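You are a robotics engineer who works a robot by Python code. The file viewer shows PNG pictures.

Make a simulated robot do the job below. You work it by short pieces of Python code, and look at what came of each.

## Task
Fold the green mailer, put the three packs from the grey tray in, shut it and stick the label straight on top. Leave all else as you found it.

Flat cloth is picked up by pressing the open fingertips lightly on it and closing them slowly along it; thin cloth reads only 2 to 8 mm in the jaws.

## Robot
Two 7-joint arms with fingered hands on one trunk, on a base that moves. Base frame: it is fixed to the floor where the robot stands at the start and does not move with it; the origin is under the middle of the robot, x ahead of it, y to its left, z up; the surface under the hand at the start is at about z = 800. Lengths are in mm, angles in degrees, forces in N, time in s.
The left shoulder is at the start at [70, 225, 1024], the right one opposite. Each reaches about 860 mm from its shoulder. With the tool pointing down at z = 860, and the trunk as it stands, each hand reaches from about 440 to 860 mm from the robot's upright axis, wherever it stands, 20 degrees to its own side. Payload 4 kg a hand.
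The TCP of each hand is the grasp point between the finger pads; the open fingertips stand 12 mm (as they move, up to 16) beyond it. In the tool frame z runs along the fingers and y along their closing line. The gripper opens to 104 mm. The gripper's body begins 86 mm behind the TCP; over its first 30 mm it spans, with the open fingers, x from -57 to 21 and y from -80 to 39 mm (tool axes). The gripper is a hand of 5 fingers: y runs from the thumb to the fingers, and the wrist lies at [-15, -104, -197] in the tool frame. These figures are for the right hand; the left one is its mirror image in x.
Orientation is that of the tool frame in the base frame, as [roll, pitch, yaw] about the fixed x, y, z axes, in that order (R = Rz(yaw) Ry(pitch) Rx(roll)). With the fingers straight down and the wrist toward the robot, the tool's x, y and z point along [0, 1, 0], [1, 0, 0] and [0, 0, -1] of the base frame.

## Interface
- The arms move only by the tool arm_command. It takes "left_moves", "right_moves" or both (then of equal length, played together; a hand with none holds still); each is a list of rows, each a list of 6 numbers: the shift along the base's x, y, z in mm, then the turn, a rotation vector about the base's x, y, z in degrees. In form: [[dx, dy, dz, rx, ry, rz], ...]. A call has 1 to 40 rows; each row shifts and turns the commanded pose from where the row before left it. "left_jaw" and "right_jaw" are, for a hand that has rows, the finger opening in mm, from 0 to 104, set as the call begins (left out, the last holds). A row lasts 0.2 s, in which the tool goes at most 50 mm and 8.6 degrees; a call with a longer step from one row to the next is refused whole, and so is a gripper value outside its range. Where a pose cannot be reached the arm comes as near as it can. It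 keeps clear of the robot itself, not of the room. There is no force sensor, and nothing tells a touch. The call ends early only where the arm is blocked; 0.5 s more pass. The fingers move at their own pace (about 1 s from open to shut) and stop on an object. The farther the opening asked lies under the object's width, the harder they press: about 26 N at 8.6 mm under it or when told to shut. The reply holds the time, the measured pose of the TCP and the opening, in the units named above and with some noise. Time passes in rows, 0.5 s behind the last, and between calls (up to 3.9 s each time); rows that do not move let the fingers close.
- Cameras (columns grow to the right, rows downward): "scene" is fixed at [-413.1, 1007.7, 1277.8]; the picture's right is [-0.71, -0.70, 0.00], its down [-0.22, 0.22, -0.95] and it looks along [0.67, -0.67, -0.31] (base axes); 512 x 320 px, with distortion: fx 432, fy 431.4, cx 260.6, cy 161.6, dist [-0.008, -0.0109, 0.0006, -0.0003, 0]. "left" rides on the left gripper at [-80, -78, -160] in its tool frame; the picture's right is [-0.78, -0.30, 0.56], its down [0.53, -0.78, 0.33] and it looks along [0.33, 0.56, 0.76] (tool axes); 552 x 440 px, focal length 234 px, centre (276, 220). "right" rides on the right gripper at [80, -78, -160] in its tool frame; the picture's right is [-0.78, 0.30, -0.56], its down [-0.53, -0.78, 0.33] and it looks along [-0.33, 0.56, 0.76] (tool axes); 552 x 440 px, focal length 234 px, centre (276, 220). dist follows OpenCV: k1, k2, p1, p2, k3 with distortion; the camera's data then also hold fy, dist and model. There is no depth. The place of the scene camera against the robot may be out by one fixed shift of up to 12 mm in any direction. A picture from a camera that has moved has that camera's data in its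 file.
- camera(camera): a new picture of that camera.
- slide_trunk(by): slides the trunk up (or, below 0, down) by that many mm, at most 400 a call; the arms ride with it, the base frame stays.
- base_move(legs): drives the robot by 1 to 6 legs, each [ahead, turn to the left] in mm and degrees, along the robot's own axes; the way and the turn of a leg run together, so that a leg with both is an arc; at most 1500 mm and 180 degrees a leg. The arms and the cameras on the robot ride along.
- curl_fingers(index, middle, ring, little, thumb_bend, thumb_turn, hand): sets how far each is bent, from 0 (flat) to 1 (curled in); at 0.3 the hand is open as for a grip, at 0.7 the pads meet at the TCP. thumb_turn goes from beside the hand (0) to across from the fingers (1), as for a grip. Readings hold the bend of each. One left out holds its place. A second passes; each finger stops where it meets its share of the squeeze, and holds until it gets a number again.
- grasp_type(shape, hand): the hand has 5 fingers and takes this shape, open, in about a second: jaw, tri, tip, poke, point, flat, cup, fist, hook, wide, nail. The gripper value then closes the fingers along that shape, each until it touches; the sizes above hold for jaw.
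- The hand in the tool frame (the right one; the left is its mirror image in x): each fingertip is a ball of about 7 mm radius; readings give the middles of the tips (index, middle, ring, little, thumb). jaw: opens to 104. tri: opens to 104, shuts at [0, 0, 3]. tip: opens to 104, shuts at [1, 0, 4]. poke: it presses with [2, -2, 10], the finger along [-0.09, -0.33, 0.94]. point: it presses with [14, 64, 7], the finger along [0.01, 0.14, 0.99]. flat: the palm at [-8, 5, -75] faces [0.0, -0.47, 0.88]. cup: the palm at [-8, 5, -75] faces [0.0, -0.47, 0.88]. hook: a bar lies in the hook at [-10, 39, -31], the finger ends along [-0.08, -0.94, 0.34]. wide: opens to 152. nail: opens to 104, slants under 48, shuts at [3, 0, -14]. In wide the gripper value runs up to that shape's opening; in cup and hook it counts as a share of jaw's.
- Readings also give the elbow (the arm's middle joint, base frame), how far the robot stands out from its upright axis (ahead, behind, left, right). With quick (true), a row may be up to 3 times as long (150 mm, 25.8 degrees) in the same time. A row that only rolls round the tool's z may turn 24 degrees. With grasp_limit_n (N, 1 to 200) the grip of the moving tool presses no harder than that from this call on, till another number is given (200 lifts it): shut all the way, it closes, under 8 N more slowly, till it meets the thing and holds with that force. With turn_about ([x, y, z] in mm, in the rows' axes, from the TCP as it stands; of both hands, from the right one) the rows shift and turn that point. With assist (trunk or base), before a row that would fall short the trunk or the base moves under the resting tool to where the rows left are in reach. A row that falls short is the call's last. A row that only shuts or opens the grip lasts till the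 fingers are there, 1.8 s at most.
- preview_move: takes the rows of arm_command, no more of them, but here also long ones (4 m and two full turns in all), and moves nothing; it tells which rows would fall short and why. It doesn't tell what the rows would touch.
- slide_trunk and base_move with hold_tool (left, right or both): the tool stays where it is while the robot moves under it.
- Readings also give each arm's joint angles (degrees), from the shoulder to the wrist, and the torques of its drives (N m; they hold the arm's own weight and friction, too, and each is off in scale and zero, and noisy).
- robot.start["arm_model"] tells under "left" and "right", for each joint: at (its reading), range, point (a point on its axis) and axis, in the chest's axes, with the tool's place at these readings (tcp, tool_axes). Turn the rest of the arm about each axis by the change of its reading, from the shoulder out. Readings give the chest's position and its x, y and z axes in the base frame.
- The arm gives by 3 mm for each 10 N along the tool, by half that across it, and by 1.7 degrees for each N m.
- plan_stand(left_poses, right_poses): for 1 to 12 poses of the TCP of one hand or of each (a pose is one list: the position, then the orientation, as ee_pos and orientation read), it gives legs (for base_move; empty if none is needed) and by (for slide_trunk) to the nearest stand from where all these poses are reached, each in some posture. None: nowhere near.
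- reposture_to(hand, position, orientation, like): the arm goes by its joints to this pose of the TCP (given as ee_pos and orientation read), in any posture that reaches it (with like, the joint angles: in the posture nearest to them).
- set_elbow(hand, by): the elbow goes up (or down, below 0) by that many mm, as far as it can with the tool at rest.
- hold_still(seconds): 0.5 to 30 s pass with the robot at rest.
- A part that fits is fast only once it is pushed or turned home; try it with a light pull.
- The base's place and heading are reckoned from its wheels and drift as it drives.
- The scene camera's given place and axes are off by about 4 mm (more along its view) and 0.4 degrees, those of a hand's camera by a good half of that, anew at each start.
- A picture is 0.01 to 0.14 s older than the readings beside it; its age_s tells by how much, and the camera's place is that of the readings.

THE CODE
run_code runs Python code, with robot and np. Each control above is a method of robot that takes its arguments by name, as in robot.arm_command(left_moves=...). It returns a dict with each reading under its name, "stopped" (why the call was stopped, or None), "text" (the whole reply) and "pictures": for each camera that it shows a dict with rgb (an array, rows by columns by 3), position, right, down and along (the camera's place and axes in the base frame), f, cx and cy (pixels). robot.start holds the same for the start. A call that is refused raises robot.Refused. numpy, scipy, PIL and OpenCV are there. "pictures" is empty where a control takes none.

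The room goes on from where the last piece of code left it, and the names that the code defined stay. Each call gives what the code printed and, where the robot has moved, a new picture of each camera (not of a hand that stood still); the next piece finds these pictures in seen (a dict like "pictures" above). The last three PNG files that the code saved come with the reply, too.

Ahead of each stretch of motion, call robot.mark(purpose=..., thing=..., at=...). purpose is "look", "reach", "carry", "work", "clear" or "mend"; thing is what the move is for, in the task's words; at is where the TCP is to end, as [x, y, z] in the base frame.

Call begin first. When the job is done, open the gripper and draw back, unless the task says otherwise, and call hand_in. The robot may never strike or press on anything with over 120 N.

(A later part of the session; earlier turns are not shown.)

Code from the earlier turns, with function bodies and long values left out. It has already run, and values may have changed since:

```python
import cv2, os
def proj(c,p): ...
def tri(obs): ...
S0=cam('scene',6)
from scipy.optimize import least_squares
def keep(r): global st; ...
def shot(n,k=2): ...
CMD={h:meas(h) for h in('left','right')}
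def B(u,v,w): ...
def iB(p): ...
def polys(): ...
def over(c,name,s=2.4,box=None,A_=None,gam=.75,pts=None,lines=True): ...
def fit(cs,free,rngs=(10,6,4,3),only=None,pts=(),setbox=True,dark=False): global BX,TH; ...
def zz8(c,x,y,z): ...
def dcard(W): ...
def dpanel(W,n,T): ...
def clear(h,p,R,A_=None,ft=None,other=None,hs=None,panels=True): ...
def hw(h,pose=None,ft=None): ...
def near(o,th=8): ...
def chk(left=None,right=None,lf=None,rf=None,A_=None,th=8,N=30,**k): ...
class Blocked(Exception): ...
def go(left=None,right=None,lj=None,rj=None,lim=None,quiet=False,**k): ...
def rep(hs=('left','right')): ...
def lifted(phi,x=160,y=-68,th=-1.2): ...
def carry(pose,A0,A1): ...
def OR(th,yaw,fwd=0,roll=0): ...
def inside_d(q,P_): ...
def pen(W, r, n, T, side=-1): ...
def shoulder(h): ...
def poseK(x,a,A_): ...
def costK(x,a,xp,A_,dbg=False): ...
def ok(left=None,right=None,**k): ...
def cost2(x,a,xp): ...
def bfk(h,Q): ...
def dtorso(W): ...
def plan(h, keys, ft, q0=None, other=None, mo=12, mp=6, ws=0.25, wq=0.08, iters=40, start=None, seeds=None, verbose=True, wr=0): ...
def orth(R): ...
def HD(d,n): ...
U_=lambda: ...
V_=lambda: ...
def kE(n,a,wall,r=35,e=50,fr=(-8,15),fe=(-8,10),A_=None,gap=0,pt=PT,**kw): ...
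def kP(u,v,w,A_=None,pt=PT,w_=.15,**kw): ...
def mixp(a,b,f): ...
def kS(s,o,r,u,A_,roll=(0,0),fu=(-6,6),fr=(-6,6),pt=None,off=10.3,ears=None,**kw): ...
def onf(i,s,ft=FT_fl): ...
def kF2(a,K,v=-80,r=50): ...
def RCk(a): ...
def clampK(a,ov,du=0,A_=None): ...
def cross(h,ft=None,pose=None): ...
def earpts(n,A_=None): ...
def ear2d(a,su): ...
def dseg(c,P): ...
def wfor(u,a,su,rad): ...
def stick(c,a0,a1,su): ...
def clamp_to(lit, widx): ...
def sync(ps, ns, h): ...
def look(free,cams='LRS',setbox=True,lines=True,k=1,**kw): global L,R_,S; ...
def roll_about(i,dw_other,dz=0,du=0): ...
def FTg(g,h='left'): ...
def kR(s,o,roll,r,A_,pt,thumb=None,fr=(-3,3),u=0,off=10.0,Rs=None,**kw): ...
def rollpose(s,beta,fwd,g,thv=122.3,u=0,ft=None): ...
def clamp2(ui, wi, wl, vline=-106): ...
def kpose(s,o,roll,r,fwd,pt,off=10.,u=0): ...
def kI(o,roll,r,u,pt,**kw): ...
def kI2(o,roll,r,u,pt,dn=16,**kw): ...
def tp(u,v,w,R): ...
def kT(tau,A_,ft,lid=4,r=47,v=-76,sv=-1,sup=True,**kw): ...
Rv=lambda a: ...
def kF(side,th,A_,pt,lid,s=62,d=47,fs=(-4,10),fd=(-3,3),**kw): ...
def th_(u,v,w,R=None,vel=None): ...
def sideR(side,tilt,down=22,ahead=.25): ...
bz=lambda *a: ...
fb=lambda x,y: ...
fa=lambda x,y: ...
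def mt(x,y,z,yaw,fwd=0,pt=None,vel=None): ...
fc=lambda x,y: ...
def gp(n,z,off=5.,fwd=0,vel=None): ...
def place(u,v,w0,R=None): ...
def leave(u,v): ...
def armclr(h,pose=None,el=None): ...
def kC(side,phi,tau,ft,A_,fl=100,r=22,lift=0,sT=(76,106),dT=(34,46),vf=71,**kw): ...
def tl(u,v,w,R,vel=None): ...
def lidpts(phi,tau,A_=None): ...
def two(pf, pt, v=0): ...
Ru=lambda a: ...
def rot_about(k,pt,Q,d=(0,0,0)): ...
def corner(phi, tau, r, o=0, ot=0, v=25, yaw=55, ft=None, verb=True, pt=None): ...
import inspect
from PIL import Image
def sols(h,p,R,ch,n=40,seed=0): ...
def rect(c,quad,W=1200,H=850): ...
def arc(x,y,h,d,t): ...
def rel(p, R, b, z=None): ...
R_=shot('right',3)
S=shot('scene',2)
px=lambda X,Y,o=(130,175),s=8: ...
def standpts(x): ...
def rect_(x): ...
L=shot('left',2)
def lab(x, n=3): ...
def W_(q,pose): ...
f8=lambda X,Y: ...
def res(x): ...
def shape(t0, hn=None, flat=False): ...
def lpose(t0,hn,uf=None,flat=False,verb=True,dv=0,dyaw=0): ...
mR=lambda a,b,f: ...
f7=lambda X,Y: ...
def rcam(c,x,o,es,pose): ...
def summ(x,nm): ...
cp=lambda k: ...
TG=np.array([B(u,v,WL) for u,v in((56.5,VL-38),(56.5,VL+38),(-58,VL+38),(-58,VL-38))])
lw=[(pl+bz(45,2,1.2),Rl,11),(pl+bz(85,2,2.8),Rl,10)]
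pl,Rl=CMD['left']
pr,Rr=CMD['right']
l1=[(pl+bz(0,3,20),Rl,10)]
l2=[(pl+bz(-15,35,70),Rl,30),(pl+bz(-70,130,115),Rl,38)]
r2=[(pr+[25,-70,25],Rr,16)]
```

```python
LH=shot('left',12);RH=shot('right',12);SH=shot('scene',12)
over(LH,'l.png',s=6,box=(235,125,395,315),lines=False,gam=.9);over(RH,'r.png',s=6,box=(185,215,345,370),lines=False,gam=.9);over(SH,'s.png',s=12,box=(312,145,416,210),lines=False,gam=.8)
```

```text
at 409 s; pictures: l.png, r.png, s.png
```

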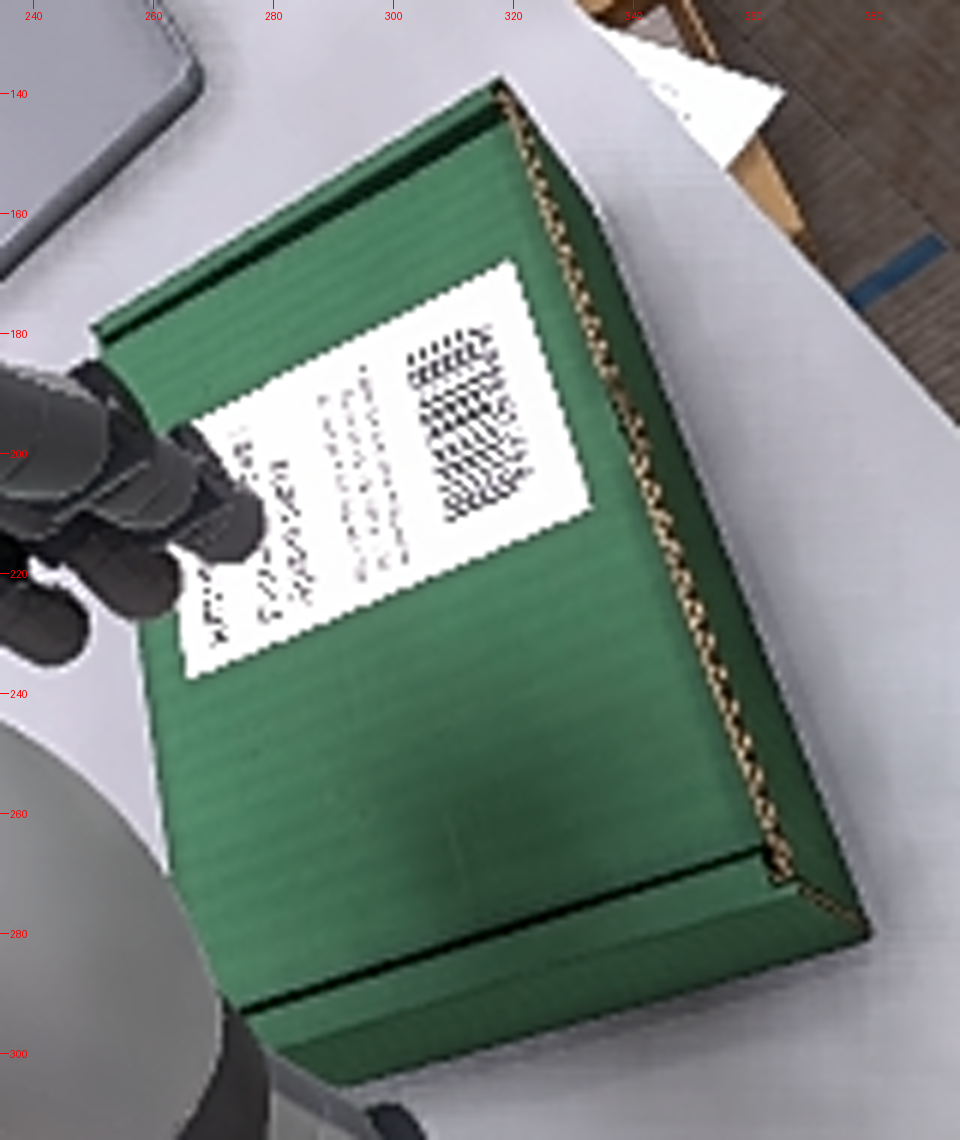

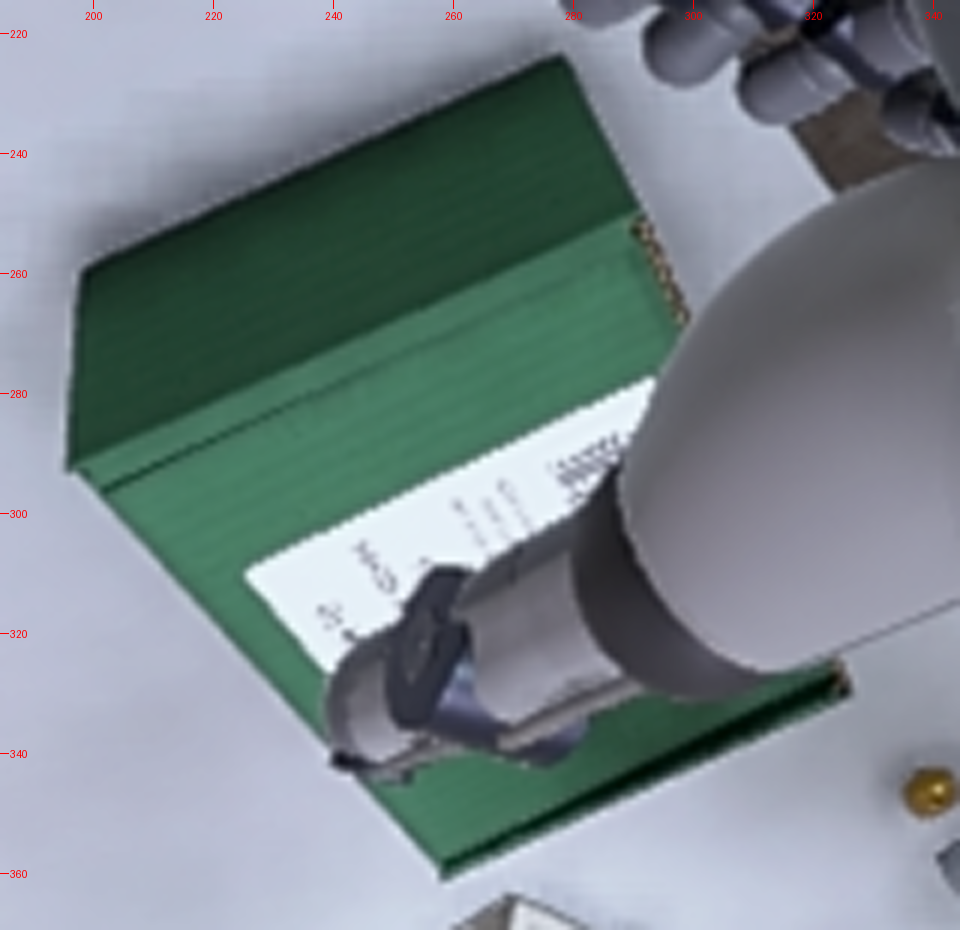

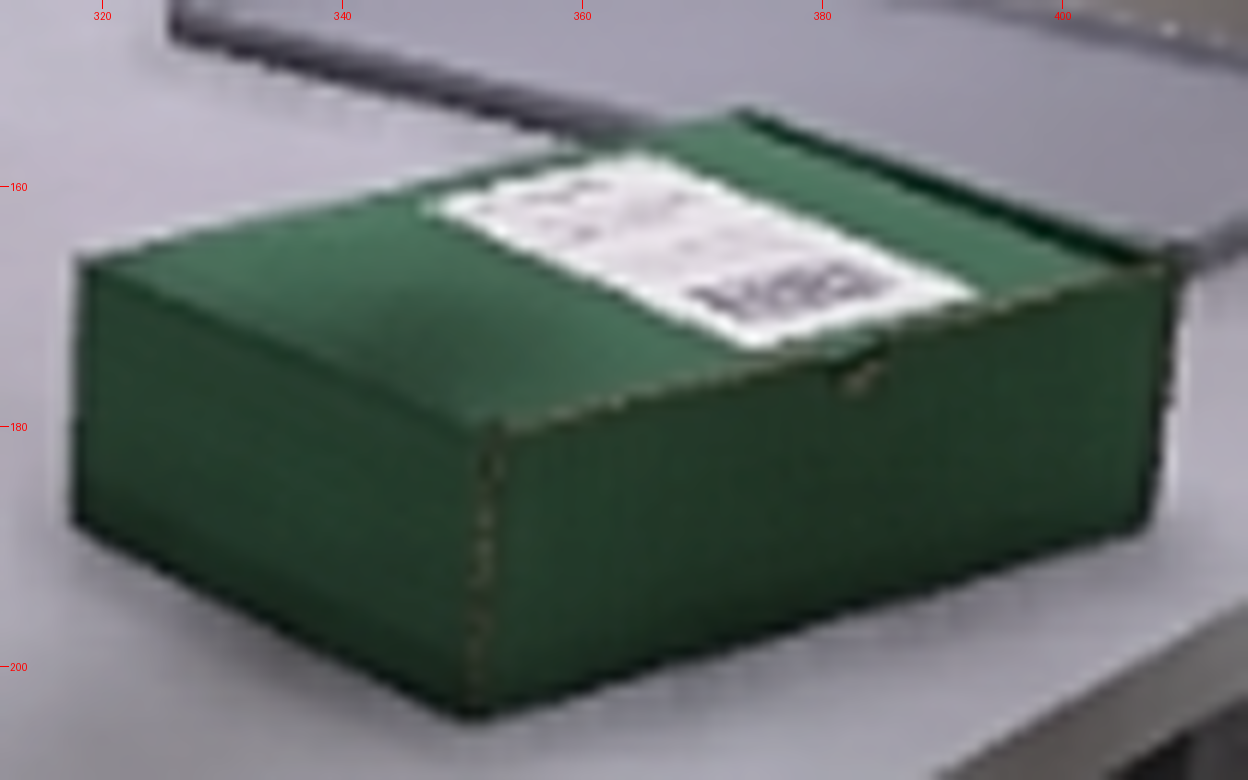

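```python
fl=lambda X,Y:px(X,Y,(235,125),6);fr=lambda X,Y:px(X,Y,(185,215),6);fs=lambda X,Y:px(X,Y,(312,145),12)
for nm,o in(('near left',[(LH,*fl(594,507)),(SH,*fs(755,353))]),('near right',[(LH,*fl(513,259)),(SH,*fs(992,297))]),('far left',[(LH,*fl(186,681)),(SH,*fs(418,208))]),('far right',[(RH,*fr(241,571)),(SH,*fs(645,150))]),
            ('front-left rim',[(LH,*fl(797,886)),(SH,*fs(492,430)),(RH,*fr(853,691))]),('front-right rim',[(LH,*fl(502,76)),(SH,*fs(1185,255)),(RH,*fr(640,210))])):
    p,e=tri(o);print(nm,iB(p).round(1),e)
fit([LH],'x y th',rngs=(3,2),dark=True)
# label and lid tilt from the left camera (box fitted in the same picture) plus the right and scene cameras
def lidpt(u,v,phi):return B(71-(71-u)*np.cos(np.radians(phi)),v,73+(71-u)*np.sin(np.radians(phi)))
for phi in(-1,-2,-3):
    o=[]
    for uv in(fl(594,507),fl(513,259),fl(186,681)):
        s=least_squares(lambda x:proj(LH,lidpt(*x,phi)[None])[0]-uv,[0,0]);o.append(s.x)
    o=np.array(o);print(phi,o.round(1).tolist(),'long edge',np.degrees(np.arctan2(*(o[2]-o[0])[::-1])).round(2),'short edge',np.degrees(np.arctan2((o[1]-o[0])[0],-(o[1]-o[0])[1])).round(2))
Image.fromarray(np.concatenate([cv2.resize(S0['rgb'],None,fx=2.2,fy=2.2,interpolation=cv2.INTER_CUBIC),cv2.resize(SH['rgb'],None,fx=2.2,fy=2.2,interpolation=cv2.INTER_CUBIC)],0)).save('a.png')
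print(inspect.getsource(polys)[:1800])
```

```text
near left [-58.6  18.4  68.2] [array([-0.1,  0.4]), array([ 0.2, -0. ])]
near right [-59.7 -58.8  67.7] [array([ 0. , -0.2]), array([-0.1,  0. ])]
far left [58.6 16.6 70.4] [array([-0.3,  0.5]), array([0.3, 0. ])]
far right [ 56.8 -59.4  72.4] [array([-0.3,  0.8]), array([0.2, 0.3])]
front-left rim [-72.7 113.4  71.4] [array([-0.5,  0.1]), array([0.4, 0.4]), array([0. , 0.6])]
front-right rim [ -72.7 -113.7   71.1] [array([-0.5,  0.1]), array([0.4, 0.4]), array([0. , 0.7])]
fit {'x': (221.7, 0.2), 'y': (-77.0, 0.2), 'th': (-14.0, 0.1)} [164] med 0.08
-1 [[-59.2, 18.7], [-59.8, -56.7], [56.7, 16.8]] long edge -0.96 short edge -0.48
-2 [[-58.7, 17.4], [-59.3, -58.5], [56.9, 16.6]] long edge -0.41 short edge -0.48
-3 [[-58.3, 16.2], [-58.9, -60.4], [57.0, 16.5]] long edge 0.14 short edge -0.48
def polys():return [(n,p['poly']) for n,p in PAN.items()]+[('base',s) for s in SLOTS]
at 409 s; pictures: a.png
```

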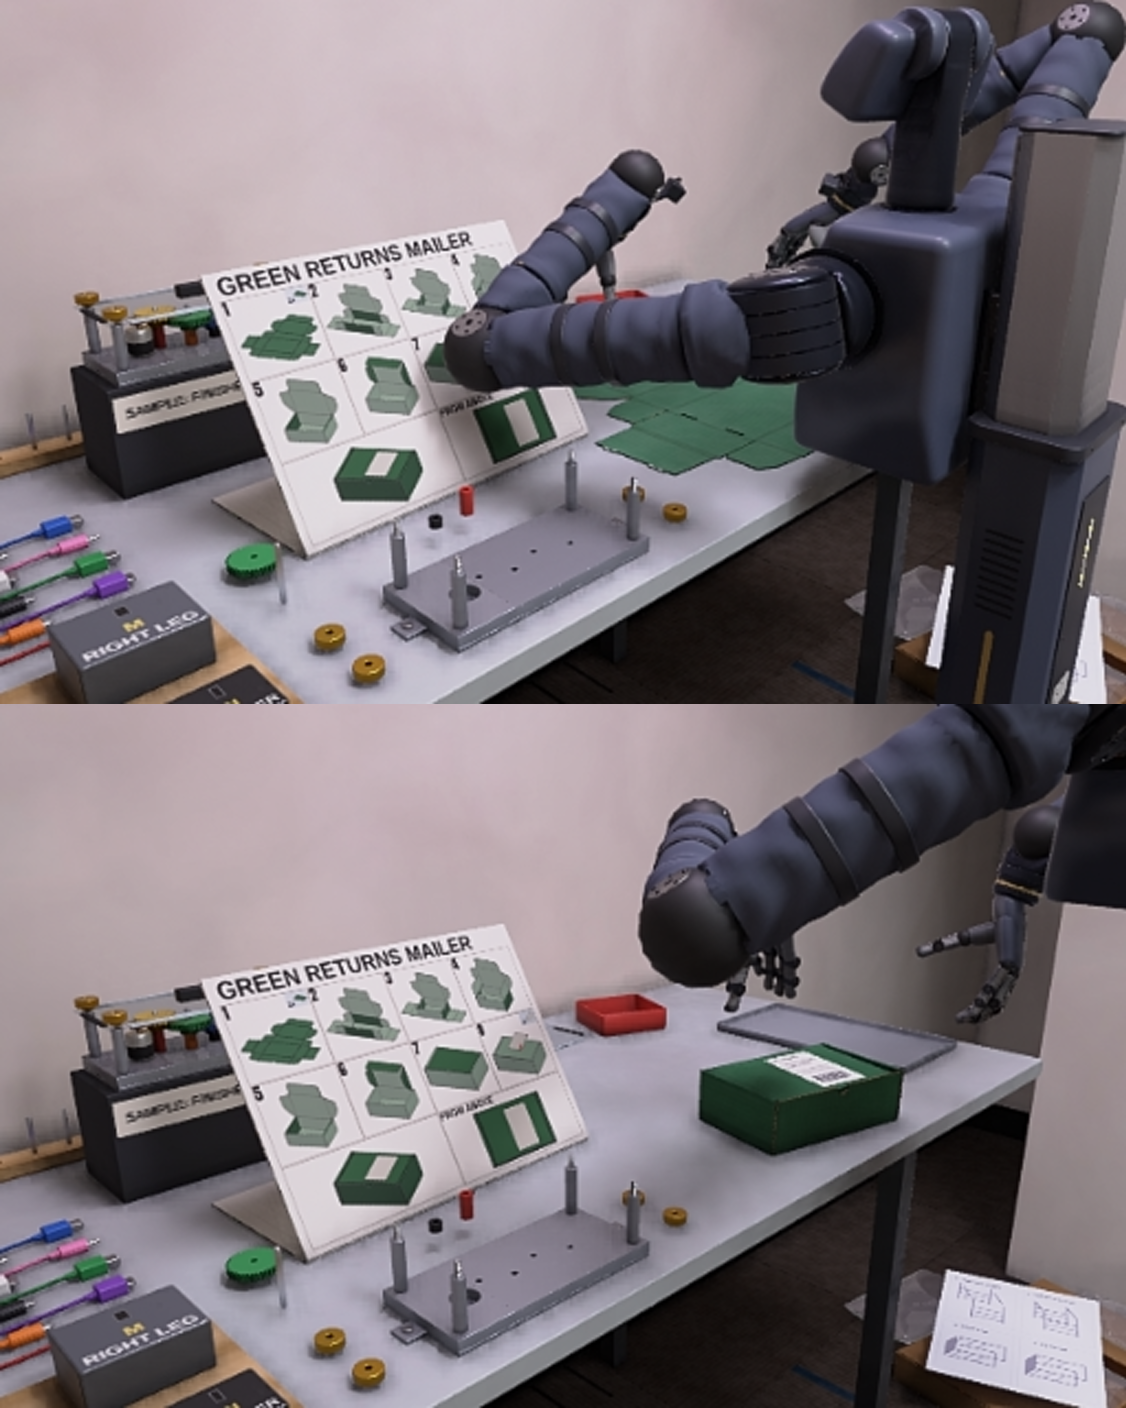

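Request:
hand_in()

```text
Handed in.
```

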